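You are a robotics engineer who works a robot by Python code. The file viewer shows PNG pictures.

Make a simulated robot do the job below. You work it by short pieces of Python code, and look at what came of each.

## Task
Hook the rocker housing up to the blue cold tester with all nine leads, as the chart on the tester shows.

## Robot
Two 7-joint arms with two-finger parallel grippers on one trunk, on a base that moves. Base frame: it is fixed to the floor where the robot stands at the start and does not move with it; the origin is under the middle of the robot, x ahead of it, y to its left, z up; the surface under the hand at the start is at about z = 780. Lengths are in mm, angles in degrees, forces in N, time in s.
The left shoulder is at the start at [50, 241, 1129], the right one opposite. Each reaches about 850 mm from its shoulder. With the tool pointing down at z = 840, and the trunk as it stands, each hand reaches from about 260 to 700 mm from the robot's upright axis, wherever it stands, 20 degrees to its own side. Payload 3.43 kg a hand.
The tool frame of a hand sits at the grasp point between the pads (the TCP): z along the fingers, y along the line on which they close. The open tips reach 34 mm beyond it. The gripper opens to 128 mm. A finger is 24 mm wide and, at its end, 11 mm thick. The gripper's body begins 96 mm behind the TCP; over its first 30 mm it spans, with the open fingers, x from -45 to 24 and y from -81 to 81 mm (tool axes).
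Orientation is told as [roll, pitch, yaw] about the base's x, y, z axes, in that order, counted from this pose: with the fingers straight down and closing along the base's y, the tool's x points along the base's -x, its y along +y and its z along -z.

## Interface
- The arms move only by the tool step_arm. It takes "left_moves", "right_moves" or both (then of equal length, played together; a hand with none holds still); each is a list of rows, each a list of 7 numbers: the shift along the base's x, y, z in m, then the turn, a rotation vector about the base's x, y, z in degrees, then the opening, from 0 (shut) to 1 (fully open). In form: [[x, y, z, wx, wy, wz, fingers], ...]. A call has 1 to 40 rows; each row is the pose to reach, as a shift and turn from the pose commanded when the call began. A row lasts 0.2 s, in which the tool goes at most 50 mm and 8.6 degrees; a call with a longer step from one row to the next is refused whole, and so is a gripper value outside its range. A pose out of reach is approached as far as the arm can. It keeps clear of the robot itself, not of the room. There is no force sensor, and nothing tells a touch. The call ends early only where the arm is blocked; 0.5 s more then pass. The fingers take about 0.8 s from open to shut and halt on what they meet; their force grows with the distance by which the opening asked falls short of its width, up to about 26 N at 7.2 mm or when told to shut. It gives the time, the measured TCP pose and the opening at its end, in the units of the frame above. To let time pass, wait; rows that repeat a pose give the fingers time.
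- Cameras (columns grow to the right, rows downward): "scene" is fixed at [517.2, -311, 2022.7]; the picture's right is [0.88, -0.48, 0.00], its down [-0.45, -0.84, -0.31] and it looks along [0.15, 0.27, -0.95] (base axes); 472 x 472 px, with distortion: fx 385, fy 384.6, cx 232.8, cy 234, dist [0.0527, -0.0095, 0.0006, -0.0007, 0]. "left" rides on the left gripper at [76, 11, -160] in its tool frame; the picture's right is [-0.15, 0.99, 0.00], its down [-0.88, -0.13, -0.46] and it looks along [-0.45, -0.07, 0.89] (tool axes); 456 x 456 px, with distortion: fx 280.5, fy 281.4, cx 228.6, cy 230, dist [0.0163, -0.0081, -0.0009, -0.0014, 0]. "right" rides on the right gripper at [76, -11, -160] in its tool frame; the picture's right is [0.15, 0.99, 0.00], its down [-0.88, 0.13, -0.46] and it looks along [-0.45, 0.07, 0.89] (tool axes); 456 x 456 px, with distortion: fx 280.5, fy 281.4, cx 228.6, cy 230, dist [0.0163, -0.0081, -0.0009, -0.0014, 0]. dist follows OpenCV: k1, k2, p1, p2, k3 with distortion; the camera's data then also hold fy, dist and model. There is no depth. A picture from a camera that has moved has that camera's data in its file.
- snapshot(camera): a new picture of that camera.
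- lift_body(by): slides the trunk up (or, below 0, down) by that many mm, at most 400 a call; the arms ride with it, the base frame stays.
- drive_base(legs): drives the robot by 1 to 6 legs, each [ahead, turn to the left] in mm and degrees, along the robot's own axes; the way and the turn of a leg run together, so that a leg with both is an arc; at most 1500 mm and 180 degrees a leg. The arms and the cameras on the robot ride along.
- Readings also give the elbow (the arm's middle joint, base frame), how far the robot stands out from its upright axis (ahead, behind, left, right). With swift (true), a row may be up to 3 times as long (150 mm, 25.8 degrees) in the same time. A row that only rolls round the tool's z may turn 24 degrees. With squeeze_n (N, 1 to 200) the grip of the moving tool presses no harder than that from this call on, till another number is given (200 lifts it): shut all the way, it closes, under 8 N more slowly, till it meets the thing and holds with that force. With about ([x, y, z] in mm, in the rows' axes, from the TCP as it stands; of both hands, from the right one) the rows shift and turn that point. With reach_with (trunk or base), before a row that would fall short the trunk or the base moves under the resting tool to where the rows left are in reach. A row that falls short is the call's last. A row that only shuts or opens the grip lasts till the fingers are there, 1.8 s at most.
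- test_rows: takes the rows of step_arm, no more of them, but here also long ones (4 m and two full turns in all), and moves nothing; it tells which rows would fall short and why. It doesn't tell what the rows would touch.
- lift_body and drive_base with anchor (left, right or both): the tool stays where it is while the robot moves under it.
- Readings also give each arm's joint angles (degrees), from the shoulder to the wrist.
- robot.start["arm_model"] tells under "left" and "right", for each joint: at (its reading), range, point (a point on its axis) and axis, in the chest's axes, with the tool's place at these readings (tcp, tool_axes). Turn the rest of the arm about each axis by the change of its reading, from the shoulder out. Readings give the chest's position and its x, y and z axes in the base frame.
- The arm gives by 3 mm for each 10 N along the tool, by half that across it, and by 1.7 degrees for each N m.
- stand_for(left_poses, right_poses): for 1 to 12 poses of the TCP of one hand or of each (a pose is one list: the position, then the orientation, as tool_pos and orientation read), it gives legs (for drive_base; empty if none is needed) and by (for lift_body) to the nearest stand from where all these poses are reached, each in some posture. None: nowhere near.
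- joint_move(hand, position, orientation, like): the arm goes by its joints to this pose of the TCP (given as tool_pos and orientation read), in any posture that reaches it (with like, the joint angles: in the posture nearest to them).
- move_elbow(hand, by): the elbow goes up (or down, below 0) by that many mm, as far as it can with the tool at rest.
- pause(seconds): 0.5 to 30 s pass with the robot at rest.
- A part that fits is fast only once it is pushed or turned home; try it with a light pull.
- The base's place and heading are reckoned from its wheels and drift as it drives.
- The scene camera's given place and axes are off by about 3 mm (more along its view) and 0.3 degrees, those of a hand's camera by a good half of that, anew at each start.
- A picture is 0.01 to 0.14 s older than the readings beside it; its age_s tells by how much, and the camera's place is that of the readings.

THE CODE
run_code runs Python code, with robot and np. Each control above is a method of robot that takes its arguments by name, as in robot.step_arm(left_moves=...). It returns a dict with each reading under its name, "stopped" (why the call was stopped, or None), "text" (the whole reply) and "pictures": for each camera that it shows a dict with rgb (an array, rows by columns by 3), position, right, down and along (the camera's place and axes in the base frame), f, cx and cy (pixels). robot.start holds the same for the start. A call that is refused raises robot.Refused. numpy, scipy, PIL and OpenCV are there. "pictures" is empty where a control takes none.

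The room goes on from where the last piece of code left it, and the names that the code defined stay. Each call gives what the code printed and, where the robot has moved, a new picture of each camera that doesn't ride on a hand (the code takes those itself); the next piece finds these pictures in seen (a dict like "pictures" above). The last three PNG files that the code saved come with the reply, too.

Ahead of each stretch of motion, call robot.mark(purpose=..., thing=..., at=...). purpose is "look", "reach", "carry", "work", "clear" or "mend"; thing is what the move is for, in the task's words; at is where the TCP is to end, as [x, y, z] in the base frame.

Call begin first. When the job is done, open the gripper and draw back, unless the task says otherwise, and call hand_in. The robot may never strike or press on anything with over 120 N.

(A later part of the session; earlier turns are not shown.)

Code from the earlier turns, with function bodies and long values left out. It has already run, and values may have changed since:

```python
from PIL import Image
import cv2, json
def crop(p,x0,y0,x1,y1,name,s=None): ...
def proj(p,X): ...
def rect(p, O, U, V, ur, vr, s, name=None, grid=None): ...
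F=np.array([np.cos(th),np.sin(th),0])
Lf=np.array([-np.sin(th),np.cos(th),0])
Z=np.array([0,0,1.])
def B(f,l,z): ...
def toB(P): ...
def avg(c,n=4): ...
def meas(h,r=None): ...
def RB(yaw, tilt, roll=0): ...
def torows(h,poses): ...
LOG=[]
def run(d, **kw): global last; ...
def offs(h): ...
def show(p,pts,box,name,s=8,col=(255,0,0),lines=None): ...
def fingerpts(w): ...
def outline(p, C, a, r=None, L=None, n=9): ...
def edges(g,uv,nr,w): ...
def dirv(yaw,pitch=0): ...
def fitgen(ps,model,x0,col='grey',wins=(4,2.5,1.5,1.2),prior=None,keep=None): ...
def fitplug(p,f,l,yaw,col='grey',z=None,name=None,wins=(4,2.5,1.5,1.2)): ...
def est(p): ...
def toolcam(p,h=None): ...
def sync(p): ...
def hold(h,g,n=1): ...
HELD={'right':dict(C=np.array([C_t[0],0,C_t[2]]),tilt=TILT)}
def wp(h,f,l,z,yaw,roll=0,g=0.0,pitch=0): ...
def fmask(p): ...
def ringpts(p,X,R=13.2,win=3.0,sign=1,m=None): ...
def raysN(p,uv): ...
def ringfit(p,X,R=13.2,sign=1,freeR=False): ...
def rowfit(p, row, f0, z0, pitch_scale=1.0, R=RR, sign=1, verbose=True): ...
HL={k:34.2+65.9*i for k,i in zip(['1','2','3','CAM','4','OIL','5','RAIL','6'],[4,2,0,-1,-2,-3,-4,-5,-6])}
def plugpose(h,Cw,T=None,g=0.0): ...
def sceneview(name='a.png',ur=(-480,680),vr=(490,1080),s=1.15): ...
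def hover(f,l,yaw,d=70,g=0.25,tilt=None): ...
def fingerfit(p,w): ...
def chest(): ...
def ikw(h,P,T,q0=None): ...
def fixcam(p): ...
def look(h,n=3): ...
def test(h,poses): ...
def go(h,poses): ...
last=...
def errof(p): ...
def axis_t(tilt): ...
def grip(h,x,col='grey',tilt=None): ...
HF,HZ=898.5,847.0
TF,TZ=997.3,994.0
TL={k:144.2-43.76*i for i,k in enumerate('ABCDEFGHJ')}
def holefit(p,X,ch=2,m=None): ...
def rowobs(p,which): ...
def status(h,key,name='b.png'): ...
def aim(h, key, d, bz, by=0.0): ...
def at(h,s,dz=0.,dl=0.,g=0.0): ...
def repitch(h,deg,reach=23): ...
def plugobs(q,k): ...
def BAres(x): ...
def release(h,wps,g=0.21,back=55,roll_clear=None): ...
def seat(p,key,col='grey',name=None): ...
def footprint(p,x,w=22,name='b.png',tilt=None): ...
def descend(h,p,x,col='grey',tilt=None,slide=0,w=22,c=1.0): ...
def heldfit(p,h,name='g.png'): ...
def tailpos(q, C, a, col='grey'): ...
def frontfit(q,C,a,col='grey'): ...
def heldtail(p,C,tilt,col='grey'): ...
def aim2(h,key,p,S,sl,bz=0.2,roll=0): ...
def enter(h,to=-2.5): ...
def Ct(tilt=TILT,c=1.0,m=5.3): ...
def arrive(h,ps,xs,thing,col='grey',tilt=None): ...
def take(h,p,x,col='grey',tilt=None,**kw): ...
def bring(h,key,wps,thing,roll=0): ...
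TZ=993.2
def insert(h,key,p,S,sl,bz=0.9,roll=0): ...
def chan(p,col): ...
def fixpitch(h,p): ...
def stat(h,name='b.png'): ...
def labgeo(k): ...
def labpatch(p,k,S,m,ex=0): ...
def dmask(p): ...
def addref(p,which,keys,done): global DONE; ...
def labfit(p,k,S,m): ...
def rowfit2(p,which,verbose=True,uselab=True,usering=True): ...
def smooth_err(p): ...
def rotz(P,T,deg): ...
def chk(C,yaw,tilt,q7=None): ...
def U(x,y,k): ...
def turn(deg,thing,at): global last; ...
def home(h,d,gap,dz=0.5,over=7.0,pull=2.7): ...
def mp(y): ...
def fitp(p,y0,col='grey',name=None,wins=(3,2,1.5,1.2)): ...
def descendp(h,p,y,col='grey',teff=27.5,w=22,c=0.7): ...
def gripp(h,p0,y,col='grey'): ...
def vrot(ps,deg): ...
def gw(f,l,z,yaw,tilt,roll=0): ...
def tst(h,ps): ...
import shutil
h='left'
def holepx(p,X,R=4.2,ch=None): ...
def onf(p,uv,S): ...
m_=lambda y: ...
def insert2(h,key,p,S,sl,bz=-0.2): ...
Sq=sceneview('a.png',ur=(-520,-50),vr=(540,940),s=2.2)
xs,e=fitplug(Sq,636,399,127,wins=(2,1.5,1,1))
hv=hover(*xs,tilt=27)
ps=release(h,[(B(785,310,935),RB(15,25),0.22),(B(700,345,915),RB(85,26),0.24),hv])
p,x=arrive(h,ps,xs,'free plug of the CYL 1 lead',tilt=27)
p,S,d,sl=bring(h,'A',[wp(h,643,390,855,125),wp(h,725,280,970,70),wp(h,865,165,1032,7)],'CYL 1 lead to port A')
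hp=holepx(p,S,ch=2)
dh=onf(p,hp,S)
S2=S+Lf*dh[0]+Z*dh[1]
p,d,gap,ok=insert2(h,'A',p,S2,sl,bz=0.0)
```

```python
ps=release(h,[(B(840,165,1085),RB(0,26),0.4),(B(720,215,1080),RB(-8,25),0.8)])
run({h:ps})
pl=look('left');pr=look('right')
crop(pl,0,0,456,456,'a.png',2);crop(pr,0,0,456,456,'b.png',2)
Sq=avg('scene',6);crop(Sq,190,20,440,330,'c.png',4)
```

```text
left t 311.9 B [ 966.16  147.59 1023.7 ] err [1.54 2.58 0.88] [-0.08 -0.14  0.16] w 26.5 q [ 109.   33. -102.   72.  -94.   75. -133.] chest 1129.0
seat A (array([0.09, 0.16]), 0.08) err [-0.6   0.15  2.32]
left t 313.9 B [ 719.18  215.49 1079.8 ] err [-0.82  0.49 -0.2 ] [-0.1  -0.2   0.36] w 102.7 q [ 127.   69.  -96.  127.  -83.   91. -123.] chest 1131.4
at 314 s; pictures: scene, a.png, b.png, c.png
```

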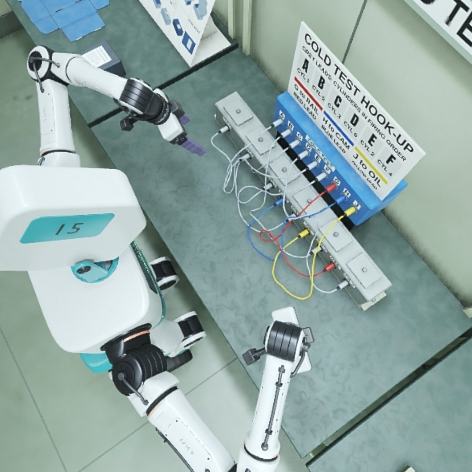

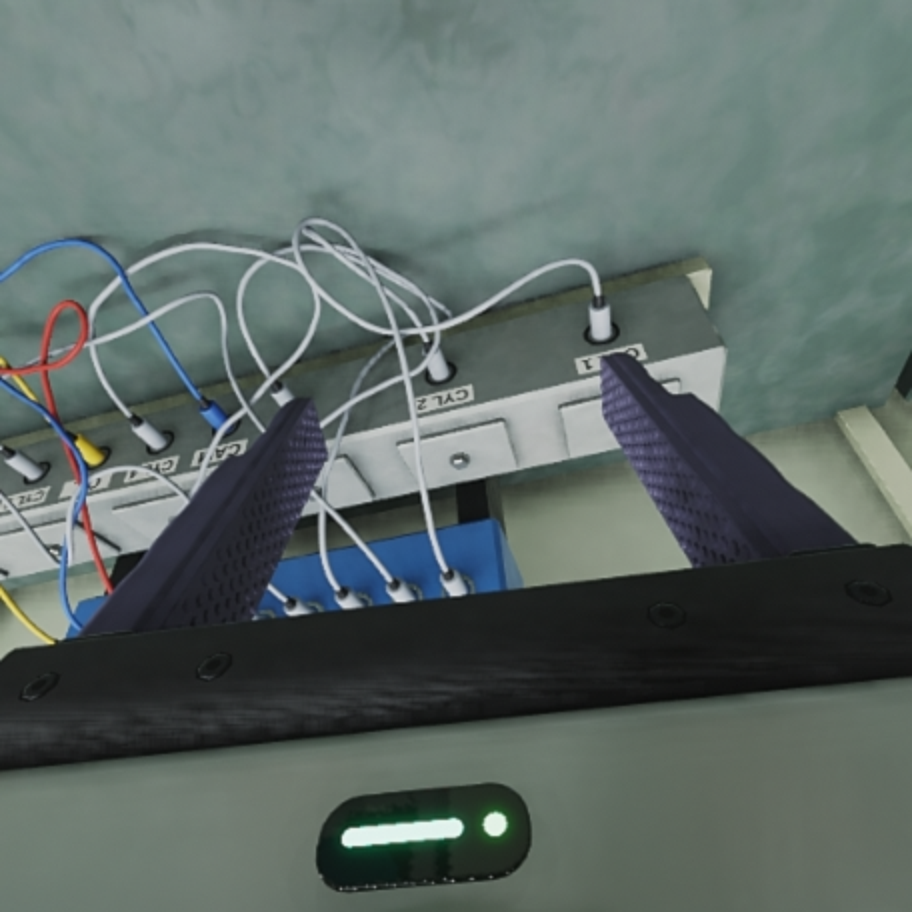

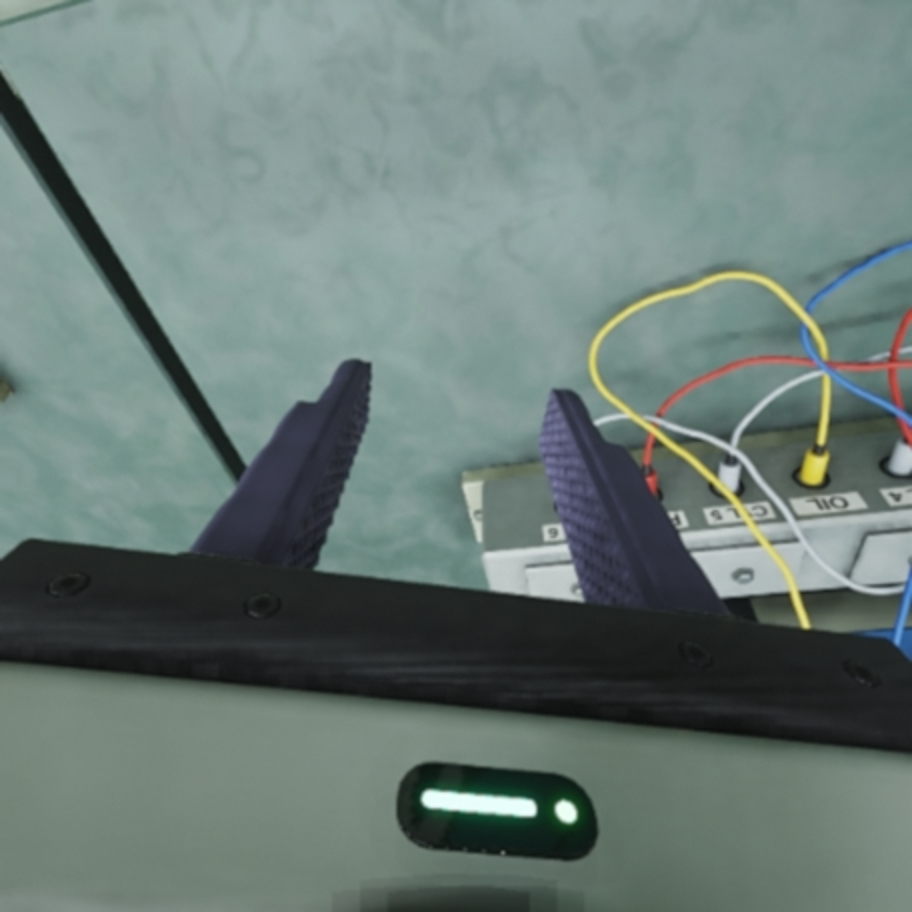

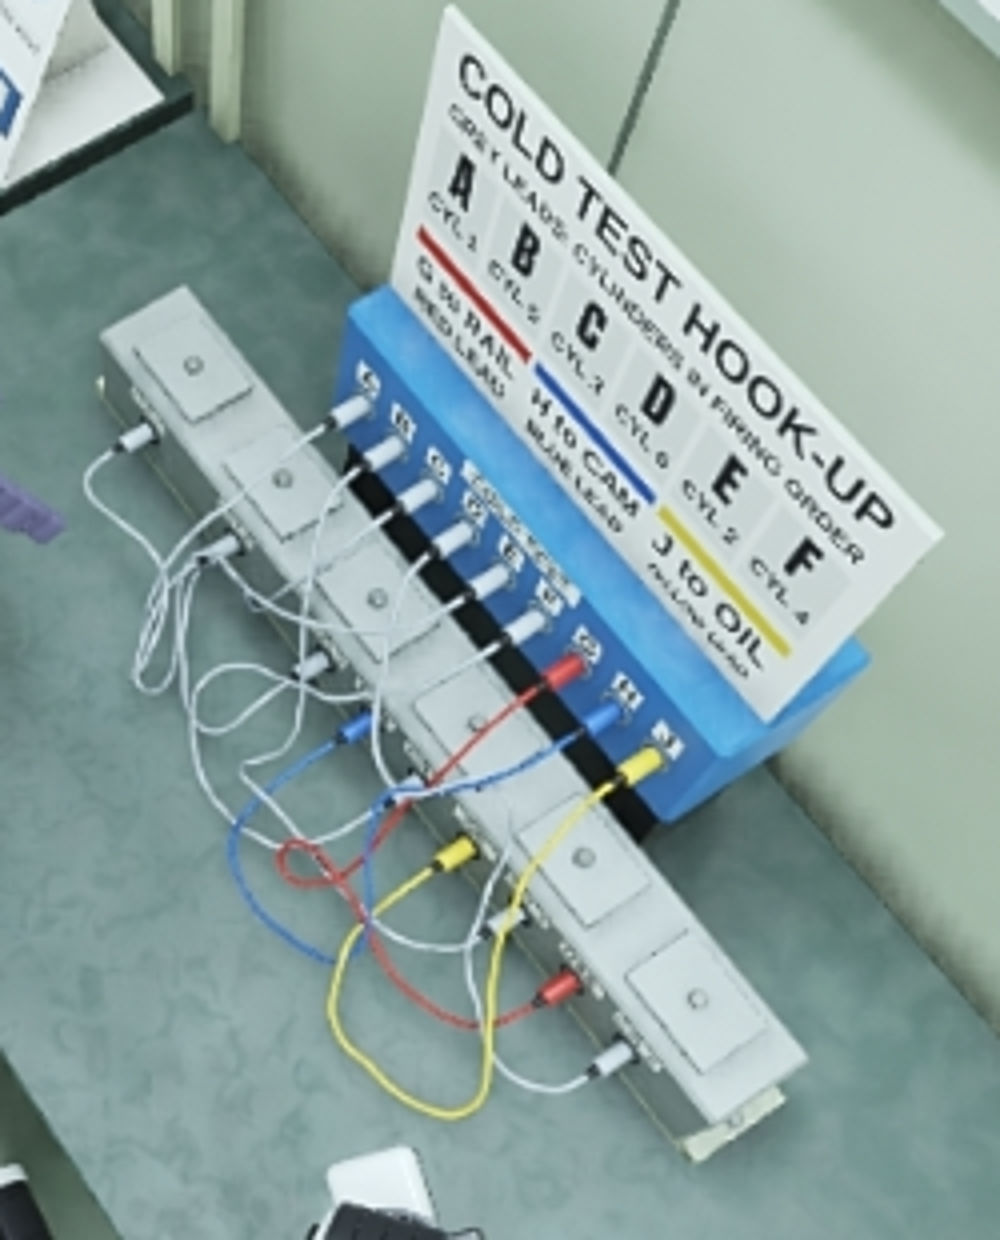

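```python
Sq=avg('scene',6);Sq['position']=Sq['position']+B(-2.5,1,0)
a=rect(Sq,[0,0,HZ],-Lf,F,(-340,400),(840,920),1.7);b=rect(Sq,[0,0,TZ],-Lf,F,(-190,245),(940,1020),1.7*740/435)
W=min(a.shape[1],b.shape[1])
a=a.copy();b=b.copy()
cv2.line(a,(0,int((920-(HF+0.7-28))*1.7)),(W,int((920-(HF+0.7-28))*1.7)),(255,0,255),1)
cv2.line(b,(0,int((1020-(TF+1-28))*1.7*740/435)),(W,int((1020-(TF+1-28))*1.7*740/435)),(255,0,255),1)
Image.fromarray(np.vstack([b[:,:W],a[:,:W]])).save('a.png')
s0=robot.start['pictures']['scene']['rgb']
Image.fromarray(np.hstack([s0,Sq['rgb'].astype(np.uint8)])).resize((1416,708),Image.BICUBIC).save('b.png')
COL={'G':'red','RAIL':'red','H':'blue','CAM':'blue','J':'yellow','OIL':'yellow'}
for k in list(TL)+list(HL):
    f0,l0,z0=(TF+1,TL[k],TZ) if k in TL else (HF+0.7,HL[k],HZ+0.33)
    y,e,_=fitgen([Sq],lambda y:(B(f0-14+y[0],l0+y[1],z0),F,7.4,28),[0,0],COL.get(k,'grey'),wins=(1.2,1,1),keep=lambda uv,kk:(kk!=1)*1.0)
    print(k,y,round(e,2),end=' | ')
print()
# CYL 3 (the one with the slightest pull) in the latest close hand pictures
for q in LOG[-40:]:
    uv=proj(q,B(HF,HL['3'],HZ))
    if q['hand']=='left' and 30<uv[0]<420 and 30<uv[1]<270 and np.linalg.norm(q['position']-B(HF,HL['3'],HZ))<290:
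        try: print(toB(q['cmd'][0]),seat(q,'3',name='c.png'))
        except Exception as ex: print(ex)
```

```text
A [-1.63  3.12] 0.13 | B [-1.82  2.29] 0.11 | C [-2.24  1.92] 0.12 | D [-2.29  1.14] 0.14 | E [-1.19  1.4 ] 0.11 | F [-2.3   0.82] 0.11 | G [-1.07  0.4 ] 0.14 | H [-0.89 -0.45] 0.24 | J [-1.92 -0.36] 0.16 | 1 [-0.73  3.34] 0.09 | 2 [-3.06  3.22] 0.25 | 3 [-1.3   2.28] 0.15 | CAM [-0.73  1.25] 0.33 | 4 [-0.45  0.91] 0.48 | OIL [-1.46  1.07] 0.1 | 5 [-1.11  0.62] 0.32 | RAIL [-0.5  -0.95] 0.32 | 6 [-0.98  0.1 ] 0.09 | 
[850.26 166.   878.05] (array([0.76, 0.27]), 0.07)
[850.26 166.   878.05] (array([0.77, 0.26]), 0.1)
[865.63 166.44 880.57] (array([0.95, 0.49]), 0.11)
[863.94 166.44 881.57] (array([0.32, 0.35]), 0.09)
[863.94 166.44 881.57] (array([ 0.52, -0.15]), 0.11)
at 314 s; pictures: a.png, b.png, c.png
```

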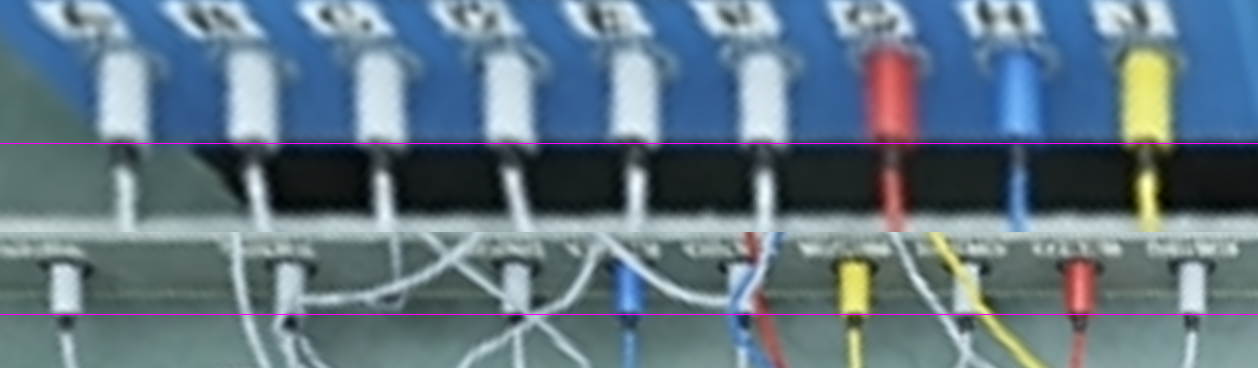

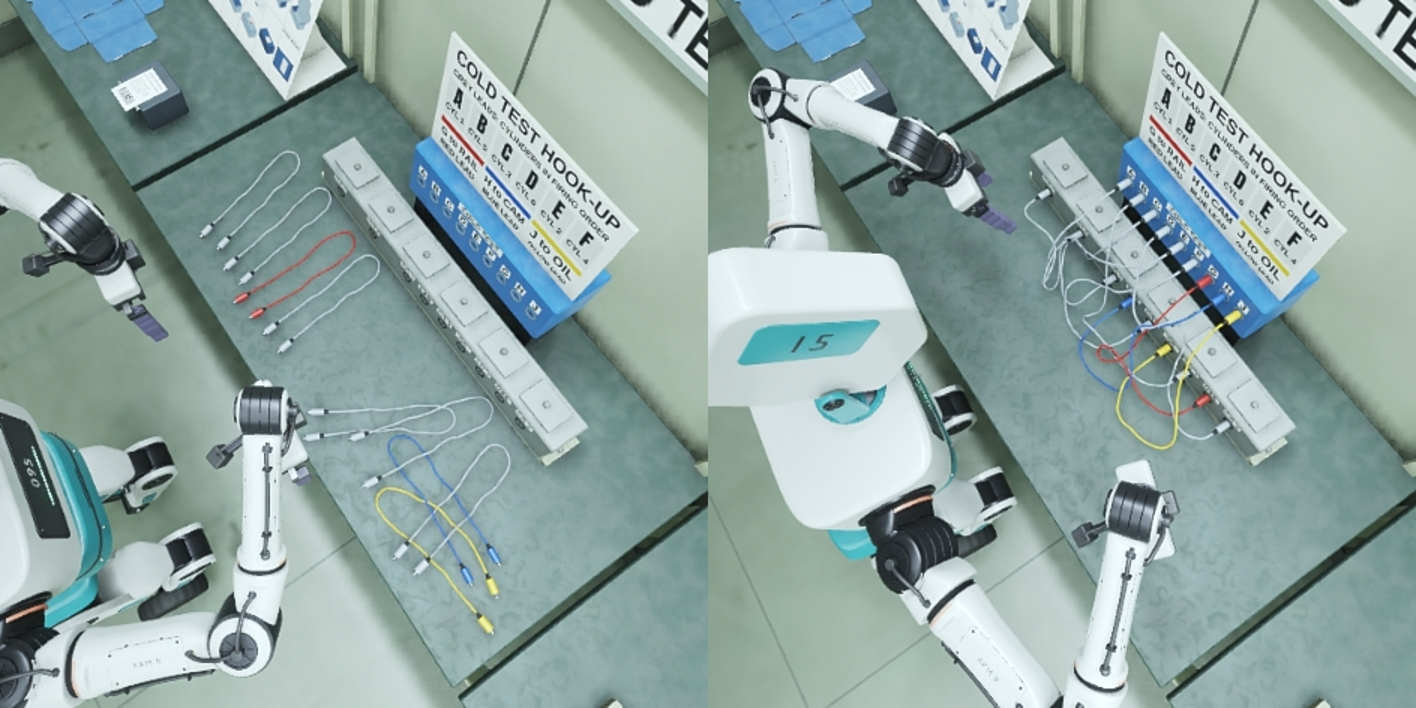

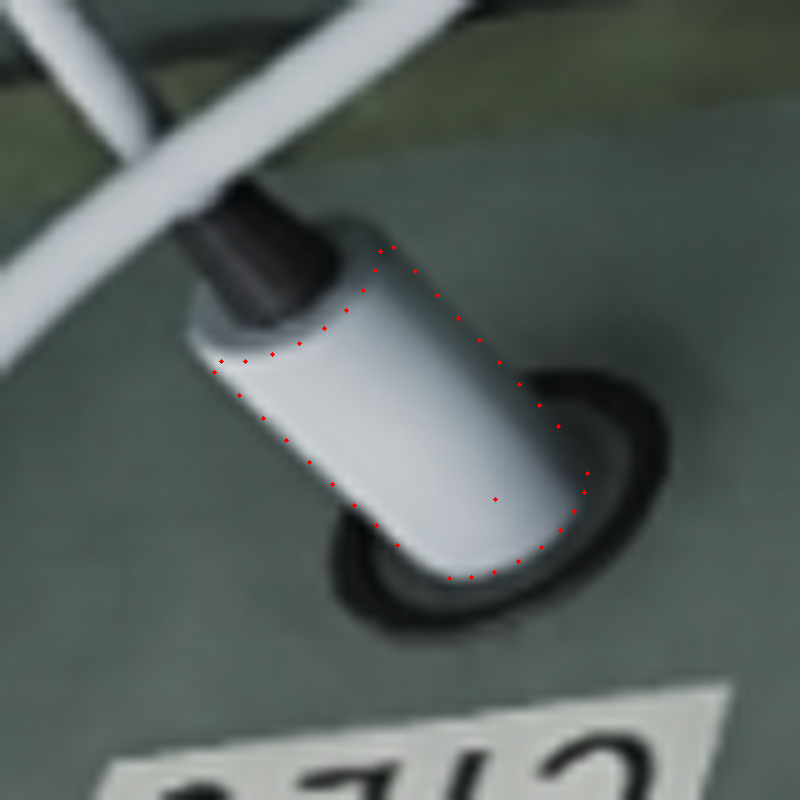

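```python
for q in LOG[-22:]:
    if q['hand']!='left':continue
    uv=proj(q,B(HF,HL['2'],HZ))
    if 30<uv[0]<420 and 15<uv[1]<270 and np.linalg.norm(q['position']-B(HF,HL['2'],HZ))<520:
        try: print(toB(q['cmd'][0]),seat(q,'2',name='c.png'))
        except Exception as ex: print(ex)
print(last['left_grip_width'],last['right_grip_width'],toB(meas('left')[0]),toB(meas('right')[0]))
```

```text
[850.15 297.8  877.73] (array([ 1.06, -1.08]), 0.11)
[850.15 297.8  877.73] (array([ 1.02, -1.03]), 0.12)
[865.67 298.79 877.6 ] (array([ 0.93, -1.08]), 0.11)
[865.15 298.79 878.28] (array([ 0.83, -0.87]), 0.09)
[865.15 298.79 878.28] (array([ 0.8 , -0.92]), 0.11)
[ 948.23  144.2  1023.82] (array([0.54, 1.36]), 0.26)
[ 948.23  144.2  1023.82] (array([0.53, 1.35]), 0.25)
[ 720.  215. 1080.] (array([1.67, 1.04]), 0.13)
102.7 64.2 [ 719.18  215.49 1079.8 ] [ 638.81 -400.82 1061.3 ]
at 314 s; pictures: c.png
```

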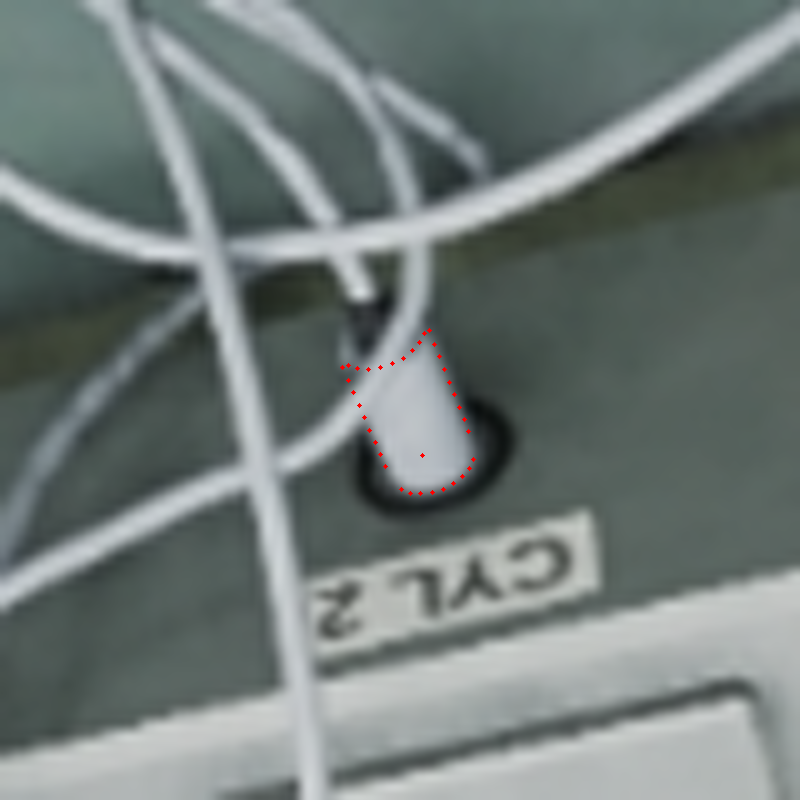

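Request:
hand_in()

```text
Handed in.
```

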